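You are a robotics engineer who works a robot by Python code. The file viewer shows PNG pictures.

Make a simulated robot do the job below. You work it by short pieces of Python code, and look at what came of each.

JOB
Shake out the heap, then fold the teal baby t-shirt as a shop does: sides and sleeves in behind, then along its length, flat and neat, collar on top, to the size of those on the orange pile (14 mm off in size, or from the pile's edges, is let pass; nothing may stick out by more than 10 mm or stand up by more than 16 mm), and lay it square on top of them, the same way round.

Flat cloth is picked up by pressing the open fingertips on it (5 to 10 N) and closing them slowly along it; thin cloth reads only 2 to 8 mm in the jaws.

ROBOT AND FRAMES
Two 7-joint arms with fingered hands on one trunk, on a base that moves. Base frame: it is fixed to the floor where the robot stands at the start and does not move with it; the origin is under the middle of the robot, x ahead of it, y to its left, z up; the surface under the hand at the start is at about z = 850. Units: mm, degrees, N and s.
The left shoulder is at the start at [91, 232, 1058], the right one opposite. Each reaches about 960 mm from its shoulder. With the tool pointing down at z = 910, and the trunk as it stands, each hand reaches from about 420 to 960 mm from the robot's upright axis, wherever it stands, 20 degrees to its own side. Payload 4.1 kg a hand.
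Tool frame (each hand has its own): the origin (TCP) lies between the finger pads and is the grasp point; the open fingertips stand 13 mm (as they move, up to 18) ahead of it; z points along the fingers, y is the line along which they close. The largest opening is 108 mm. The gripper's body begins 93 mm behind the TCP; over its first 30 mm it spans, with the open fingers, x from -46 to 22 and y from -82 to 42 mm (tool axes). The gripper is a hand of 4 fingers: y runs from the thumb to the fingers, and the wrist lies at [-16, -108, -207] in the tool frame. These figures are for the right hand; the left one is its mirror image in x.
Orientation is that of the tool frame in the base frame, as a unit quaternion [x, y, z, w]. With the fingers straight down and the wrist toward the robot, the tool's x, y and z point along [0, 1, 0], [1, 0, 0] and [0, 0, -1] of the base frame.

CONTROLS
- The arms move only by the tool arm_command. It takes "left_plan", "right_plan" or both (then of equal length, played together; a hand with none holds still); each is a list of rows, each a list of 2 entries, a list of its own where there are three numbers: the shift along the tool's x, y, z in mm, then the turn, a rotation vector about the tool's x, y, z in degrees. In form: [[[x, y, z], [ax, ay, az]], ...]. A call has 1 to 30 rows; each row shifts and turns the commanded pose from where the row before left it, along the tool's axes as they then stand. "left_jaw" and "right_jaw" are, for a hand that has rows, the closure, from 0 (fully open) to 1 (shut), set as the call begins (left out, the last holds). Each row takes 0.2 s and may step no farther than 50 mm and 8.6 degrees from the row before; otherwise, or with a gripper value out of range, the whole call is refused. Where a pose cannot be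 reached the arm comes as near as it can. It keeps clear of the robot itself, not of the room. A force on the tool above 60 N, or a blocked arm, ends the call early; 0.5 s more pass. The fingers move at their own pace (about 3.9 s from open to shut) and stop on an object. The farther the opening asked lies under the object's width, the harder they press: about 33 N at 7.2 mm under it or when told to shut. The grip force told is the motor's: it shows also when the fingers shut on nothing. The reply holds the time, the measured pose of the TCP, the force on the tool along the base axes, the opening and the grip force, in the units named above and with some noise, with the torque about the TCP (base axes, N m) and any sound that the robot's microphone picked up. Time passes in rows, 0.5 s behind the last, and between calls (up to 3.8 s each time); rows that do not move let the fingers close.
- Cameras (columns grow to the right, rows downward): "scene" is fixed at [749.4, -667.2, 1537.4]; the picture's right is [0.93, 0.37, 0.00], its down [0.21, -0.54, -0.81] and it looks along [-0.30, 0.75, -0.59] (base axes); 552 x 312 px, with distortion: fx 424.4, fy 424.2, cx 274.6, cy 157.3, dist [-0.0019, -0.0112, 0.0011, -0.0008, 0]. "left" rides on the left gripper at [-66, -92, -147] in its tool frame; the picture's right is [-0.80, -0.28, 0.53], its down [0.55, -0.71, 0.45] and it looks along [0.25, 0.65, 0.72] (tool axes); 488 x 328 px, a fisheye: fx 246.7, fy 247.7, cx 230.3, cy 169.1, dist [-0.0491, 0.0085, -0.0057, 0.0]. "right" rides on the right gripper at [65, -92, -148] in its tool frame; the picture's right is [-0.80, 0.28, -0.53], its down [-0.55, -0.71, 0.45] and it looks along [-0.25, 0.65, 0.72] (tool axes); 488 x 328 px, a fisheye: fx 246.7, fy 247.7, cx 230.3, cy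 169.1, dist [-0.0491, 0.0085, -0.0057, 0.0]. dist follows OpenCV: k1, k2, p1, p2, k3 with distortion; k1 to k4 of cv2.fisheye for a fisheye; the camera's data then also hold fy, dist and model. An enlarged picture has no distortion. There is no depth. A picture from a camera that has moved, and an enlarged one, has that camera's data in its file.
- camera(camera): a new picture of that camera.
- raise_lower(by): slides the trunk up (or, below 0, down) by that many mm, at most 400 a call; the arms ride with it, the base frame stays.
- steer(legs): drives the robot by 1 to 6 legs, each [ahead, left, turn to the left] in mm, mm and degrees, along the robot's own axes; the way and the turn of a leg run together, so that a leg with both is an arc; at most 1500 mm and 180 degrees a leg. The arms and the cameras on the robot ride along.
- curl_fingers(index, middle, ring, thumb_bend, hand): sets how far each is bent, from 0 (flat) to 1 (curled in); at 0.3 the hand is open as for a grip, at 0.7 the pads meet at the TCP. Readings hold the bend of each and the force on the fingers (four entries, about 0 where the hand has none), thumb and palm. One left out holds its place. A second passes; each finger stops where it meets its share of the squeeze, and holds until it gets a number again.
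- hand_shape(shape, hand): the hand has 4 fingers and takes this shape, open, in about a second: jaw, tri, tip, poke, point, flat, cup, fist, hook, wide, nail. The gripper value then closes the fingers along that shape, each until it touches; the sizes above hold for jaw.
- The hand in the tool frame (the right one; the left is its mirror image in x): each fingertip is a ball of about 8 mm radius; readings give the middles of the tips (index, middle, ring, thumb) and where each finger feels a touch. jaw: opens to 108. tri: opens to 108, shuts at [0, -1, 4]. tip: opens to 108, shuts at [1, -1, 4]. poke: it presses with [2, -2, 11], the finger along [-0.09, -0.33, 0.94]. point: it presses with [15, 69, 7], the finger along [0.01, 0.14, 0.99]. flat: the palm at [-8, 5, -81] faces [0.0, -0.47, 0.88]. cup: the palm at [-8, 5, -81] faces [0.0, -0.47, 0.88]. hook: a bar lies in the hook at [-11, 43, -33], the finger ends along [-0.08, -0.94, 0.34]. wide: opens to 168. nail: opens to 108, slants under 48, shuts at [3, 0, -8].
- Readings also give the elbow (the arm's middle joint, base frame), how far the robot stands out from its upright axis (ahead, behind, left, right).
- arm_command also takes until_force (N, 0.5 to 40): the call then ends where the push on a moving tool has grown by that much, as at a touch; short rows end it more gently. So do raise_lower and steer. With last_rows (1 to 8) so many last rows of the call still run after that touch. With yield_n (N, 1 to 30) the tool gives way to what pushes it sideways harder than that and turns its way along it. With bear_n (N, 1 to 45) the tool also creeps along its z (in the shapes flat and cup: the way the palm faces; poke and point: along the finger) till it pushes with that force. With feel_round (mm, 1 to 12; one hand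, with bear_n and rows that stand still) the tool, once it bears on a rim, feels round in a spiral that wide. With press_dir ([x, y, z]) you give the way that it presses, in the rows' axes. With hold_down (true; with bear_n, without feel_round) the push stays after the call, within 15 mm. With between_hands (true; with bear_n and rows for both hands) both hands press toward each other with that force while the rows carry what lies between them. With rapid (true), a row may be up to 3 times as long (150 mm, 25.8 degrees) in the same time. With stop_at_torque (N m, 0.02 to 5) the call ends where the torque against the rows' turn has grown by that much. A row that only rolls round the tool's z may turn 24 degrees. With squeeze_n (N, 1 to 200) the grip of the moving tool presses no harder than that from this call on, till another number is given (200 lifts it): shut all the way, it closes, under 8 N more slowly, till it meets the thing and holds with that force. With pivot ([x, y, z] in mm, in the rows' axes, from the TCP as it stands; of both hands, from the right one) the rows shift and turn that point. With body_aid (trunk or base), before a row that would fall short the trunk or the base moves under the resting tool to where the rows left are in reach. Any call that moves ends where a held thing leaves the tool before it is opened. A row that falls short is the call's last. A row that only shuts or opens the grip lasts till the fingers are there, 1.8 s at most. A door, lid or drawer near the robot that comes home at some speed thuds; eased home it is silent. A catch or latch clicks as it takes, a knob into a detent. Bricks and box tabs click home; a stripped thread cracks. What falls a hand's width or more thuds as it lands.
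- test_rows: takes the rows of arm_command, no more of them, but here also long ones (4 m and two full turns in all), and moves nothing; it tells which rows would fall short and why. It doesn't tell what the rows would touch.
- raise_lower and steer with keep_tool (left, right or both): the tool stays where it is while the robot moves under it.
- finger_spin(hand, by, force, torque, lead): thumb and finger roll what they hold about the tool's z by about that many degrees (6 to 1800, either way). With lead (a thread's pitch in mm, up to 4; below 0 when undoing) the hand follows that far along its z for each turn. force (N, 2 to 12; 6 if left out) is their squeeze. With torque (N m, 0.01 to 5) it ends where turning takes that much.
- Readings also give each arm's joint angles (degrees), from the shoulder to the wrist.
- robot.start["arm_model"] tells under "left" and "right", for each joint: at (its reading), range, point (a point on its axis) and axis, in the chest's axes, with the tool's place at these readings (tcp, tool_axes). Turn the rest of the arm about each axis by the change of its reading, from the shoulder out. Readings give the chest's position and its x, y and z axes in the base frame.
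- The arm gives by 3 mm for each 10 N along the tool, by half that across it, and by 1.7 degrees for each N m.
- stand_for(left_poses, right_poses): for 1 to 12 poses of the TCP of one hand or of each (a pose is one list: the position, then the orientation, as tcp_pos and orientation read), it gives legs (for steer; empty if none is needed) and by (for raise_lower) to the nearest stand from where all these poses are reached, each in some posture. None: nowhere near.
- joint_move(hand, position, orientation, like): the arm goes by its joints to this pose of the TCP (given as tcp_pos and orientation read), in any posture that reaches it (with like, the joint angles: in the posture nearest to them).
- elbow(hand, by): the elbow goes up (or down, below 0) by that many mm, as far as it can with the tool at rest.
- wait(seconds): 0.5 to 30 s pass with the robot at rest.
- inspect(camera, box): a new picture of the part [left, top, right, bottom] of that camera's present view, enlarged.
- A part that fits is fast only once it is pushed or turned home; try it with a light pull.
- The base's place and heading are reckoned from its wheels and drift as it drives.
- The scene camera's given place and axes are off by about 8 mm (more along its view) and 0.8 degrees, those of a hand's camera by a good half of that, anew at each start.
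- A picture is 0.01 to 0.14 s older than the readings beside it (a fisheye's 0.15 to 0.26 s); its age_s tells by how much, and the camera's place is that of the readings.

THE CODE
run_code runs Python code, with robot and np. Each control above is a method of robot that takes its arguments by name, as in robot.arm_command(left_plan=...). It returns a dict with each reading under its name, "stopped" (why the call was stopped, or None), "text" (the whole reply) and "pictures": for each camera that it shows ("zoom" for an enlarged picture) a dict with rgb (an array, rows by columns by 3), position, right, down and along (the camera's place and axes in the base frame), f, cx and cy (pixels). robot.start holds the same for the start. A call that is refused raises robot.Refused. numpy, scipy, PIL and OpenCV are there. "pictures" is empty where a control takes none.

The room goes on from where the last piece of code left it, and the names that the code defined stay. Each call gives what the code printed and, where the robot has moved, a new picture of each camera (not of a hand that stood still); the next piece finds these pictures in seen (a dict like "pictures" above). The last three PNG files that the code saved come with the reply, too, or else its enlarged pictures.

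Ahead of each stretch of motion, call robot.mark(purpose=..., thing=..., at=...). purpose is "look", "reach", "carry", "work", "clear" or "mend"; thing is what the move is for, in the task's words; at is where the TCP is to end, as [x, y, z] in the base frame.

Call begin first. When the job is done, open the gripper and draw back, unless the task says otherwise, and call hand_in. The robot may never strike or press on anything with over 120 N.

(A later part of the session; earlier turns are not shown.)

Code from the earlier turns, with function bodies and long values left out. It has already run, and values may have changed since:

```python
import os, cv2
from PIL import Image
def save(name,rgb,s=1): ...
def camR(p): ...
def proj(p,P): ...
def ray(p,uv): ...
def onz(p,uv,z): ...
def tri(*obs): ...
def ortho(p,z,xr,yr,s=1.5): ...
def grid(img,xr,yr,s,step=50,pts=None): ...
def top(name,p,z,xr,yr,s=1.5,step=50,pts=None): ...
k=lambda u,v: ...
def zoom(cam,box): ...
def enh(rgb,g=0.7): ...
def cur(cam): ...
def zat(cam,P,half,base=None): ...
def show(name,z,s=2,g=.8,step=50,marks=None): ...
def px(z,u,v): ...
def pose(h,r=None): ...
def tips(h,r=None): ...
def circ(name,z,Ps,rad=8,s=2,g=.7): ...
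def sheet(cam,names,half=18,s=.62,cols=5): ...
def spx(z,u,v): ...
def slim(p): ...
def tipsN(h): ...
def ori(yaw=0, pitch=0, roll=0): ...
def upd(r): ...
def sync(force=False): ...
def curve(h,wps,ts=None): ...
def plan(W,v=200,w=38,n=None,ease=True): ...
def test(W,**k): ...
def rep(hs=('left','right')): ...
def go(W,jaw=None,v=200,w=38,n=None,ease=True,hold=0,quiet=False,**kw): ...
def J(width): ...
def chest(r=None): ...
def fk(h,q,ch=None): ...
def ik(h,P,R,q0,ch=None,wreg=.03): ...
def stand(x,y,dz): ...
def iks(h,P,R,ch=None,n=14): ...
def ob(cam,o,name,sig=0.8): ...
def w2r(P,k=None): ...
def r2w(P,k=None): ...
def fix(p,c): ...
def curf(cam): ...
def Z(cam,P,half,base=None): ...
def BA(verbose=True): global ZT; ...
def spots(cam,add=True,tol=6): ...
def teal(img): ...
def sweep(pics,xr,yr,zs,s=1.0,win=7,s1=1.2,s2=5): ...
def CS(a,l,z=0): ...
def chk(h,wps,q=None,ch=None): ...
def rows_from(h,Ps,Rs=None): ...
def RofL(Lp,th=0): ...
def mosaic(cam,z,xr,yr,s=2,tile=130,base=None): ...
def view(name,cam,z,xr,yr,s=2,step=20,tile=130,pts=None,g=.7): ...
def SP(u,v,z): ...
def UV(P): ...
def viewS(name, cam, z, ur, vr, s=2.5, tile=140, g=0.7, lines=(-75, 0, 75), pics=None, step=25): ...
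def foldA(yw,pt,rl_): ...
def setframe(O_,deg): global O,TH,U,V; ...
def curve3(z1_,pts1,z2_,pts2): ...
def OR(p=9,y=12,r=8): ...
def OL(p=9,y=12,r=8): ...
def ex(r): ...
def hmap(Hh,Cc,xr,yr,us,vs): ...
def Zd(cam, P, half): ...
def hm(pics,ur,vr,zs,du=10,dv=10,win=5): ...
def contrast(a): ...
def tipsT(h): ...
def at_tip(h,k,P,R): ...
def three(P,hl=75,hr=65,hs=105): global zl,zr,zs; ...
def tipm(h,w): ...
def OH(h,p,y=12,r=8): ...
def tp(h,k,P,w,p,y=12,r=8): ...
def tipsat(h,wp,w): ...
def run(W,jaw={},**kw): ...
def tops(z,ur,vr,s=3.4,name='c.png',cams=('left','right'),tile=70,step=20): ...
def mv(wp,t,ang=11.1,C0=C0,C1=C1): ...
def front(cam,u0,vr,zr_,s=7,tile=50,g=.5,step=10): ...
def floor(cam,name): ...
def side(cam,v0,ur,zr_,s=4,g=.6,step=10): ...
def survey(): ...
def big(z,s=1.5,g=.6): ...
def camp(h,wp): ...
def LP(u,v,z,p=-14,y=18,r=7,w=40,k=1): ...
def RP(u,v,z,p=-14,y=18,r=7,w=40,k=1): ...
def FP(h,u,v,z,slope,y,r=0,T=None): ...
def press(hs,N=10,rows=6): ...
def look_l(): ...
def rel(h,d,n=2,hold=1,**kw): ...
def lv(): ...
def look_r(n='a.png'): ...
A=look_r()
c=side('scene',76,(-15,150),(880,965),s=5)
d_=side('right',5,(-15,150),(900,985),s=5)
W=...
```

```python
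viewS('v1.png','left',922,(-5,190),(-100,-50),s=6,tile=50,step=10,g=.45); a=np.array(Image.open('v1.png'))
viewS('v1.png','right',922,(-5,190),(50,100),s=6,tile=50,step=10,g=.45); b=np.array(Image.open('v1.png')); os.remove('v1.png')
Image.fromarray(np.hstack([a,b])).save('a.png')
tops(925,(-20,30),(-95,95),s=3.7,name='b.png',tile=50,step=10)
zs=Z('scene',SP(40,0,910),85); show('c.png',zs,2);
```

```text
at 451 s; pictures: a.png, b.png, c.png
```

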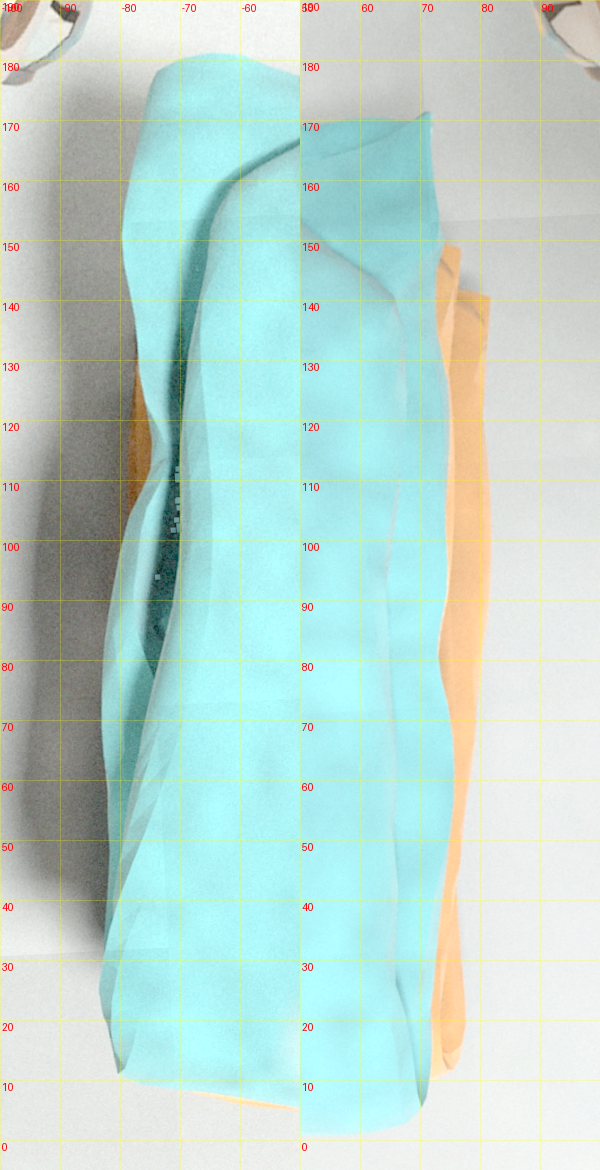

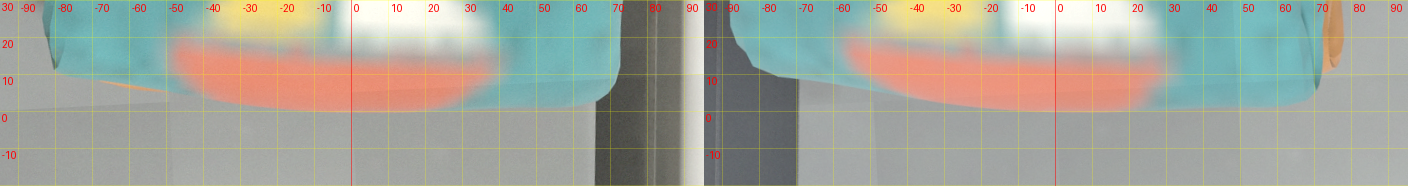

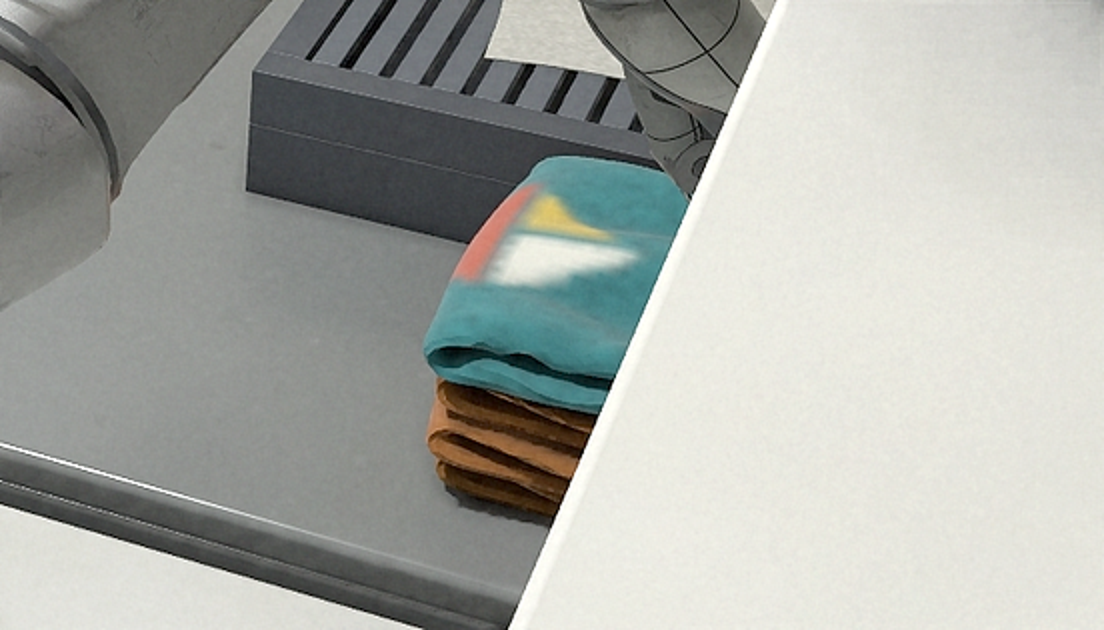

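```python
def edges():
    out={}
    for cam,vr,sg in (('left',(-100,-50),0),('right',(50,100),1)):
        o=viewS(None,cam,922,(0,185),vr,s=3,tile=70).astype(int)
        m=(o[...,1]-o[...,0]>14)&(o[...,2]-o[...,0]>10); m=cv2.morphologyEx(m.astype(np.uint8),cv2.MORPH_OPEN,np.ones((5,5)))
        e=[]
        for u in range(15,171,15):
            i=np.nonzero(m[int((185-u)*3)])[0]; e.append(round(vr[0]+(i.max() if sg else i.min())/3,1) if len(i) else None)
        out[cam]=e
    return out
e0=edges(); r=upd(robot.wait(seconds=6)); e1=edges()
for k in e0: print(k,[float(x) if x else x for x in e0[k]],'\n   ',[float(x) if x else x for x in e1[k]])
pl=[Z('left',SP(88,0,935),[100,95,15]),Z('right',SP(88,0,935),[100,95,15])]
hm(pl,(10,170),(-70,70),np.arange(915,962,1.0),win=7,du=10);
```

```text
left [-81.0, -82.7, -81.3, -81.7, -83.0, -80.3, -77.0, -74.7, -77.3, -79.7, -77.0] 
    [-80.7, -82.3, -81.0, -81.3, -82.3, -80.3, -76.7, -74.3, -77.0, -79.3, -76.7]
right [71.7, 72.0, 73.7, 75.3, 73.7, 74.0, 73.7, 74.3, 72.3, 73.7, 71.7] 
    [71.3, 72.0, 73.7, 75.0, 73.3, 73.7, 73.7, 74.0, 72.0, 73.3, 71.3]
      -70  -60  -50  -40  -30  -20  -10    0   10   20   30   40   50   60   70
 170    .    .   87    .    .    .   67    .    .   70    .    .    .   73    .
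 160   73    .   87   87    .   64   74    .    .    .    .   81   80   76    .
 150    .    .   87   88   88   84   82   84    .   79   80   81   82    .    .
 140    .    .   87   88   88   84   85   85    .   80   81   82   83    .    .
 130    .   88   85   85   85   85   86   88    .   79   80   83   84   86    .
 120    .   85   84   83   84   85   89   91   81   79   81   83   86   86   88
 110    .   85   84   83   83   85   89   89   81   80   81   83   87   87   87
 100    .   87   86   83   84   87   90   88   82   80   81   83   87   88    .
  90   89   89   87   86   87   91   92   91   85   81   81   82   87   88    .
  80   90   90   88   87   87   92   93   92   88   83   81   83   87   87    .
  70   90   91   89   87   88   92   93   92   90   84   82   84   87   87    .
  60   89   91   89   87   88   91   92   91   89   86   83   86   87   87    .
  50   88   90   88   87   88   90   91   91   88   86   85   87   88   87    .
  40   87   89   88   87   87   90   90   90   87   85   85   87   89   87   87
  30   87   88   88   88   87   89   89   89   86   85   86   87   89   87    .
  20   84   86   86   87   87   88   88   88   87   86   87   88   88    .    .
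  10   83    .   83   78   74   87   87   87   87   85   86   87   85    .    .
at 457 s; pictures: scene, 3211_zoom.png, 3213_zoom.png, 3215_zoom.png
```

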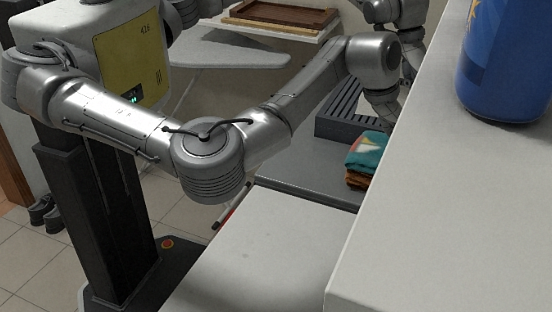

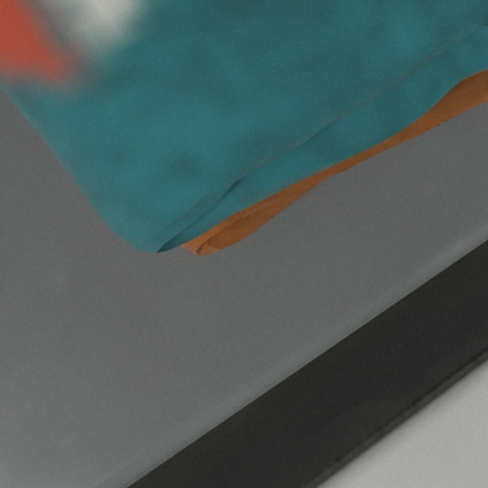

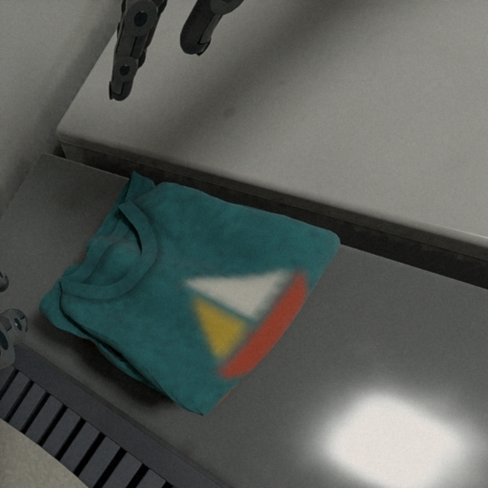

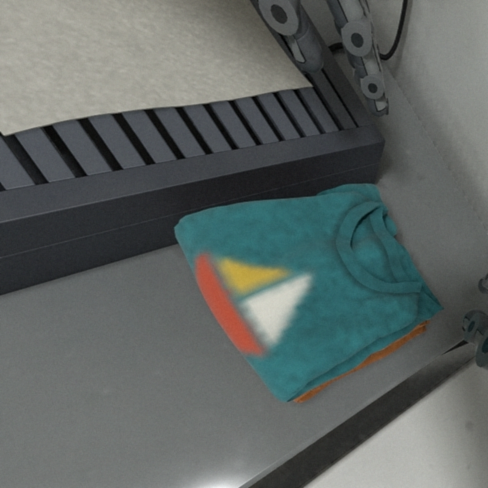

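```python
sync(True)
W={'left':[(SP(-60,-140,1060),OL(-8,20,0))],'right':[(SP(-60,150,1060),OR(-8,20,0))]}
test(W)
robot.mark(purpose='clear',thing='teal baby t-shirt (done, hands clear)',at=W['right'][-1][0].round().tolist())
r=go(W,v=170,w=30)
for h in ('left','right'): r=upd(robot.hand_shape(shape='jaw',hand=h))
rep()
zs=Z('scene',SP(40,0,910),140); show('b.png',zs,2)
zl=Z('left',SP(88,0,925),95); zr=Z('right',SP(88,0,925),95)
Image.fromarray(np.hstack([show(None,zl,1.4),show(None,zr,1.4)])).save('a.png')
```

```text
5 rows: every row is in reach
left fingertips at the last pose, as now bent (base frame): [[648.0, 301.0, 1072.0], [663.0, 321.0, 1060.0], [668.0, 345.0, 1071.0], [603.0, 320.0, 1082.0]]
right fingertips at the last pose, as now bent (base frame): [[638.0, 109.0, 1072.0], [651.0, 87.0, 1060.0], [653.0, 64.0, 1071.0], [590.0, 96.0, 1082.0]]
t 458.4 err {'left': 0.8, 'right': 0.3}
left [ 555.   355.3 1060.5] F [0.8, 0.0, -2.5] w 0.0 g 0.1 ff [0.0, 0.0, 0.1, 0.0, 0.1, 0.1] elb [238.0, 638.0, 1300.0] q [83, 91, -76, 132, 83, -60, 43]
right [ 540.1   66.  1059.8] F [1.8, 0.4, 0.0] w 103.8 g 0.0 ff [0.1, 0.1, 0.0, 0.0, 0.0, 0.0] elb [453.0, -302.0, 1183.0] q [79, 38, -58, 128, 64, -98, 81]
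["left joints allow a turn about the tool's z of: [210.0, -130.0]", "right joints allow a turn about the tool's z of: [130.0, -230.0]"]
left [ 555.2  355.6 1059.9] F [0.8, -0.3, -2.1] w 104.4 g 0.0 ff [0.0, 0.0, 0.0, 0.0, 0.0, 0.0] elb [238.0, 638.0, 1300.0] q [83, 91, -76, 132, 83, -60, 43]
right [ 540.2   66.2 1059.6] F [1.8, 0.1, -0.3] w 105.6 g 0.1 ff [0.0, 0.0, 0.0, 0.0, 0.0, 0.0] elb [453.0, -302.0, 1183.0] q [79, 38, -58, 128, 65, -98, 81]
at 460 s; pictures: scene, right, left, b.png, a.png
```

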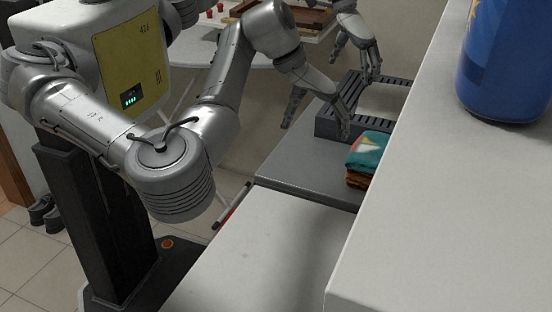

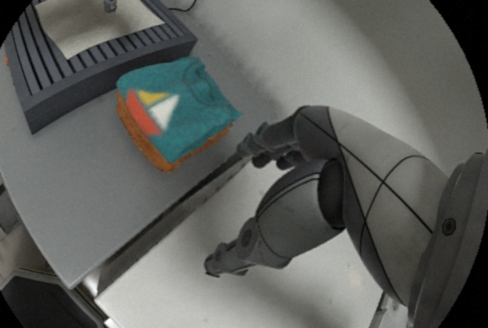

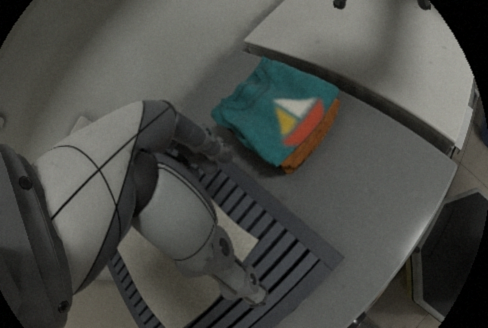

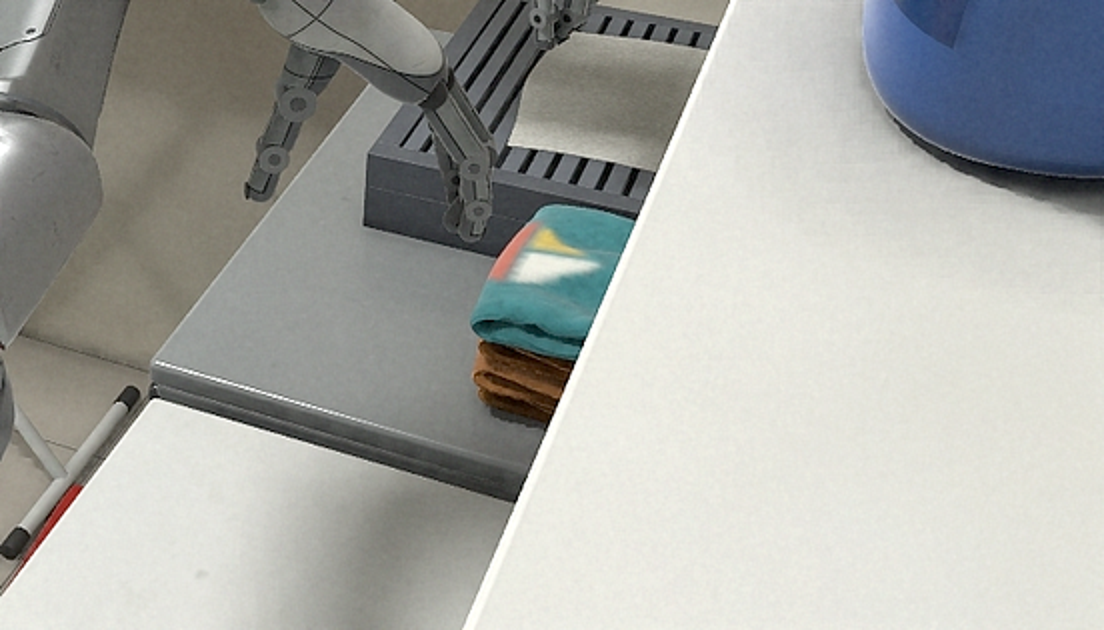

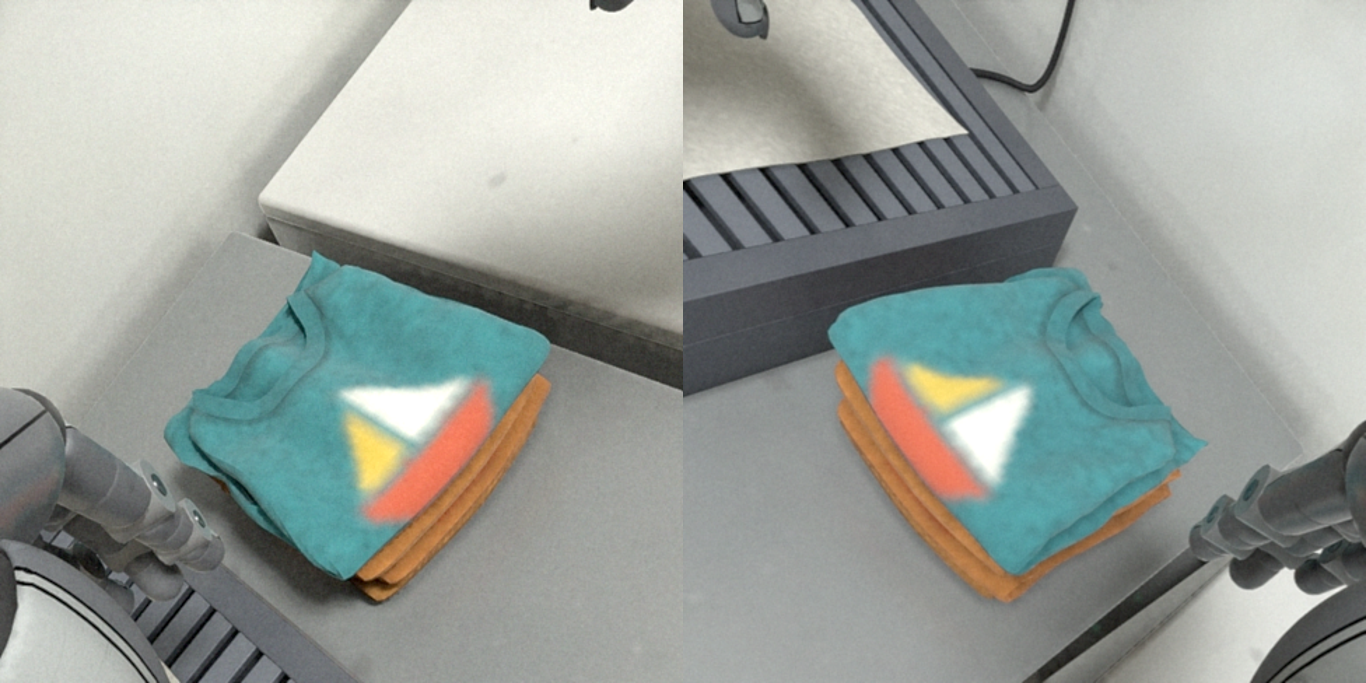

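Request:
hand_in()

```text
Handed in.
```

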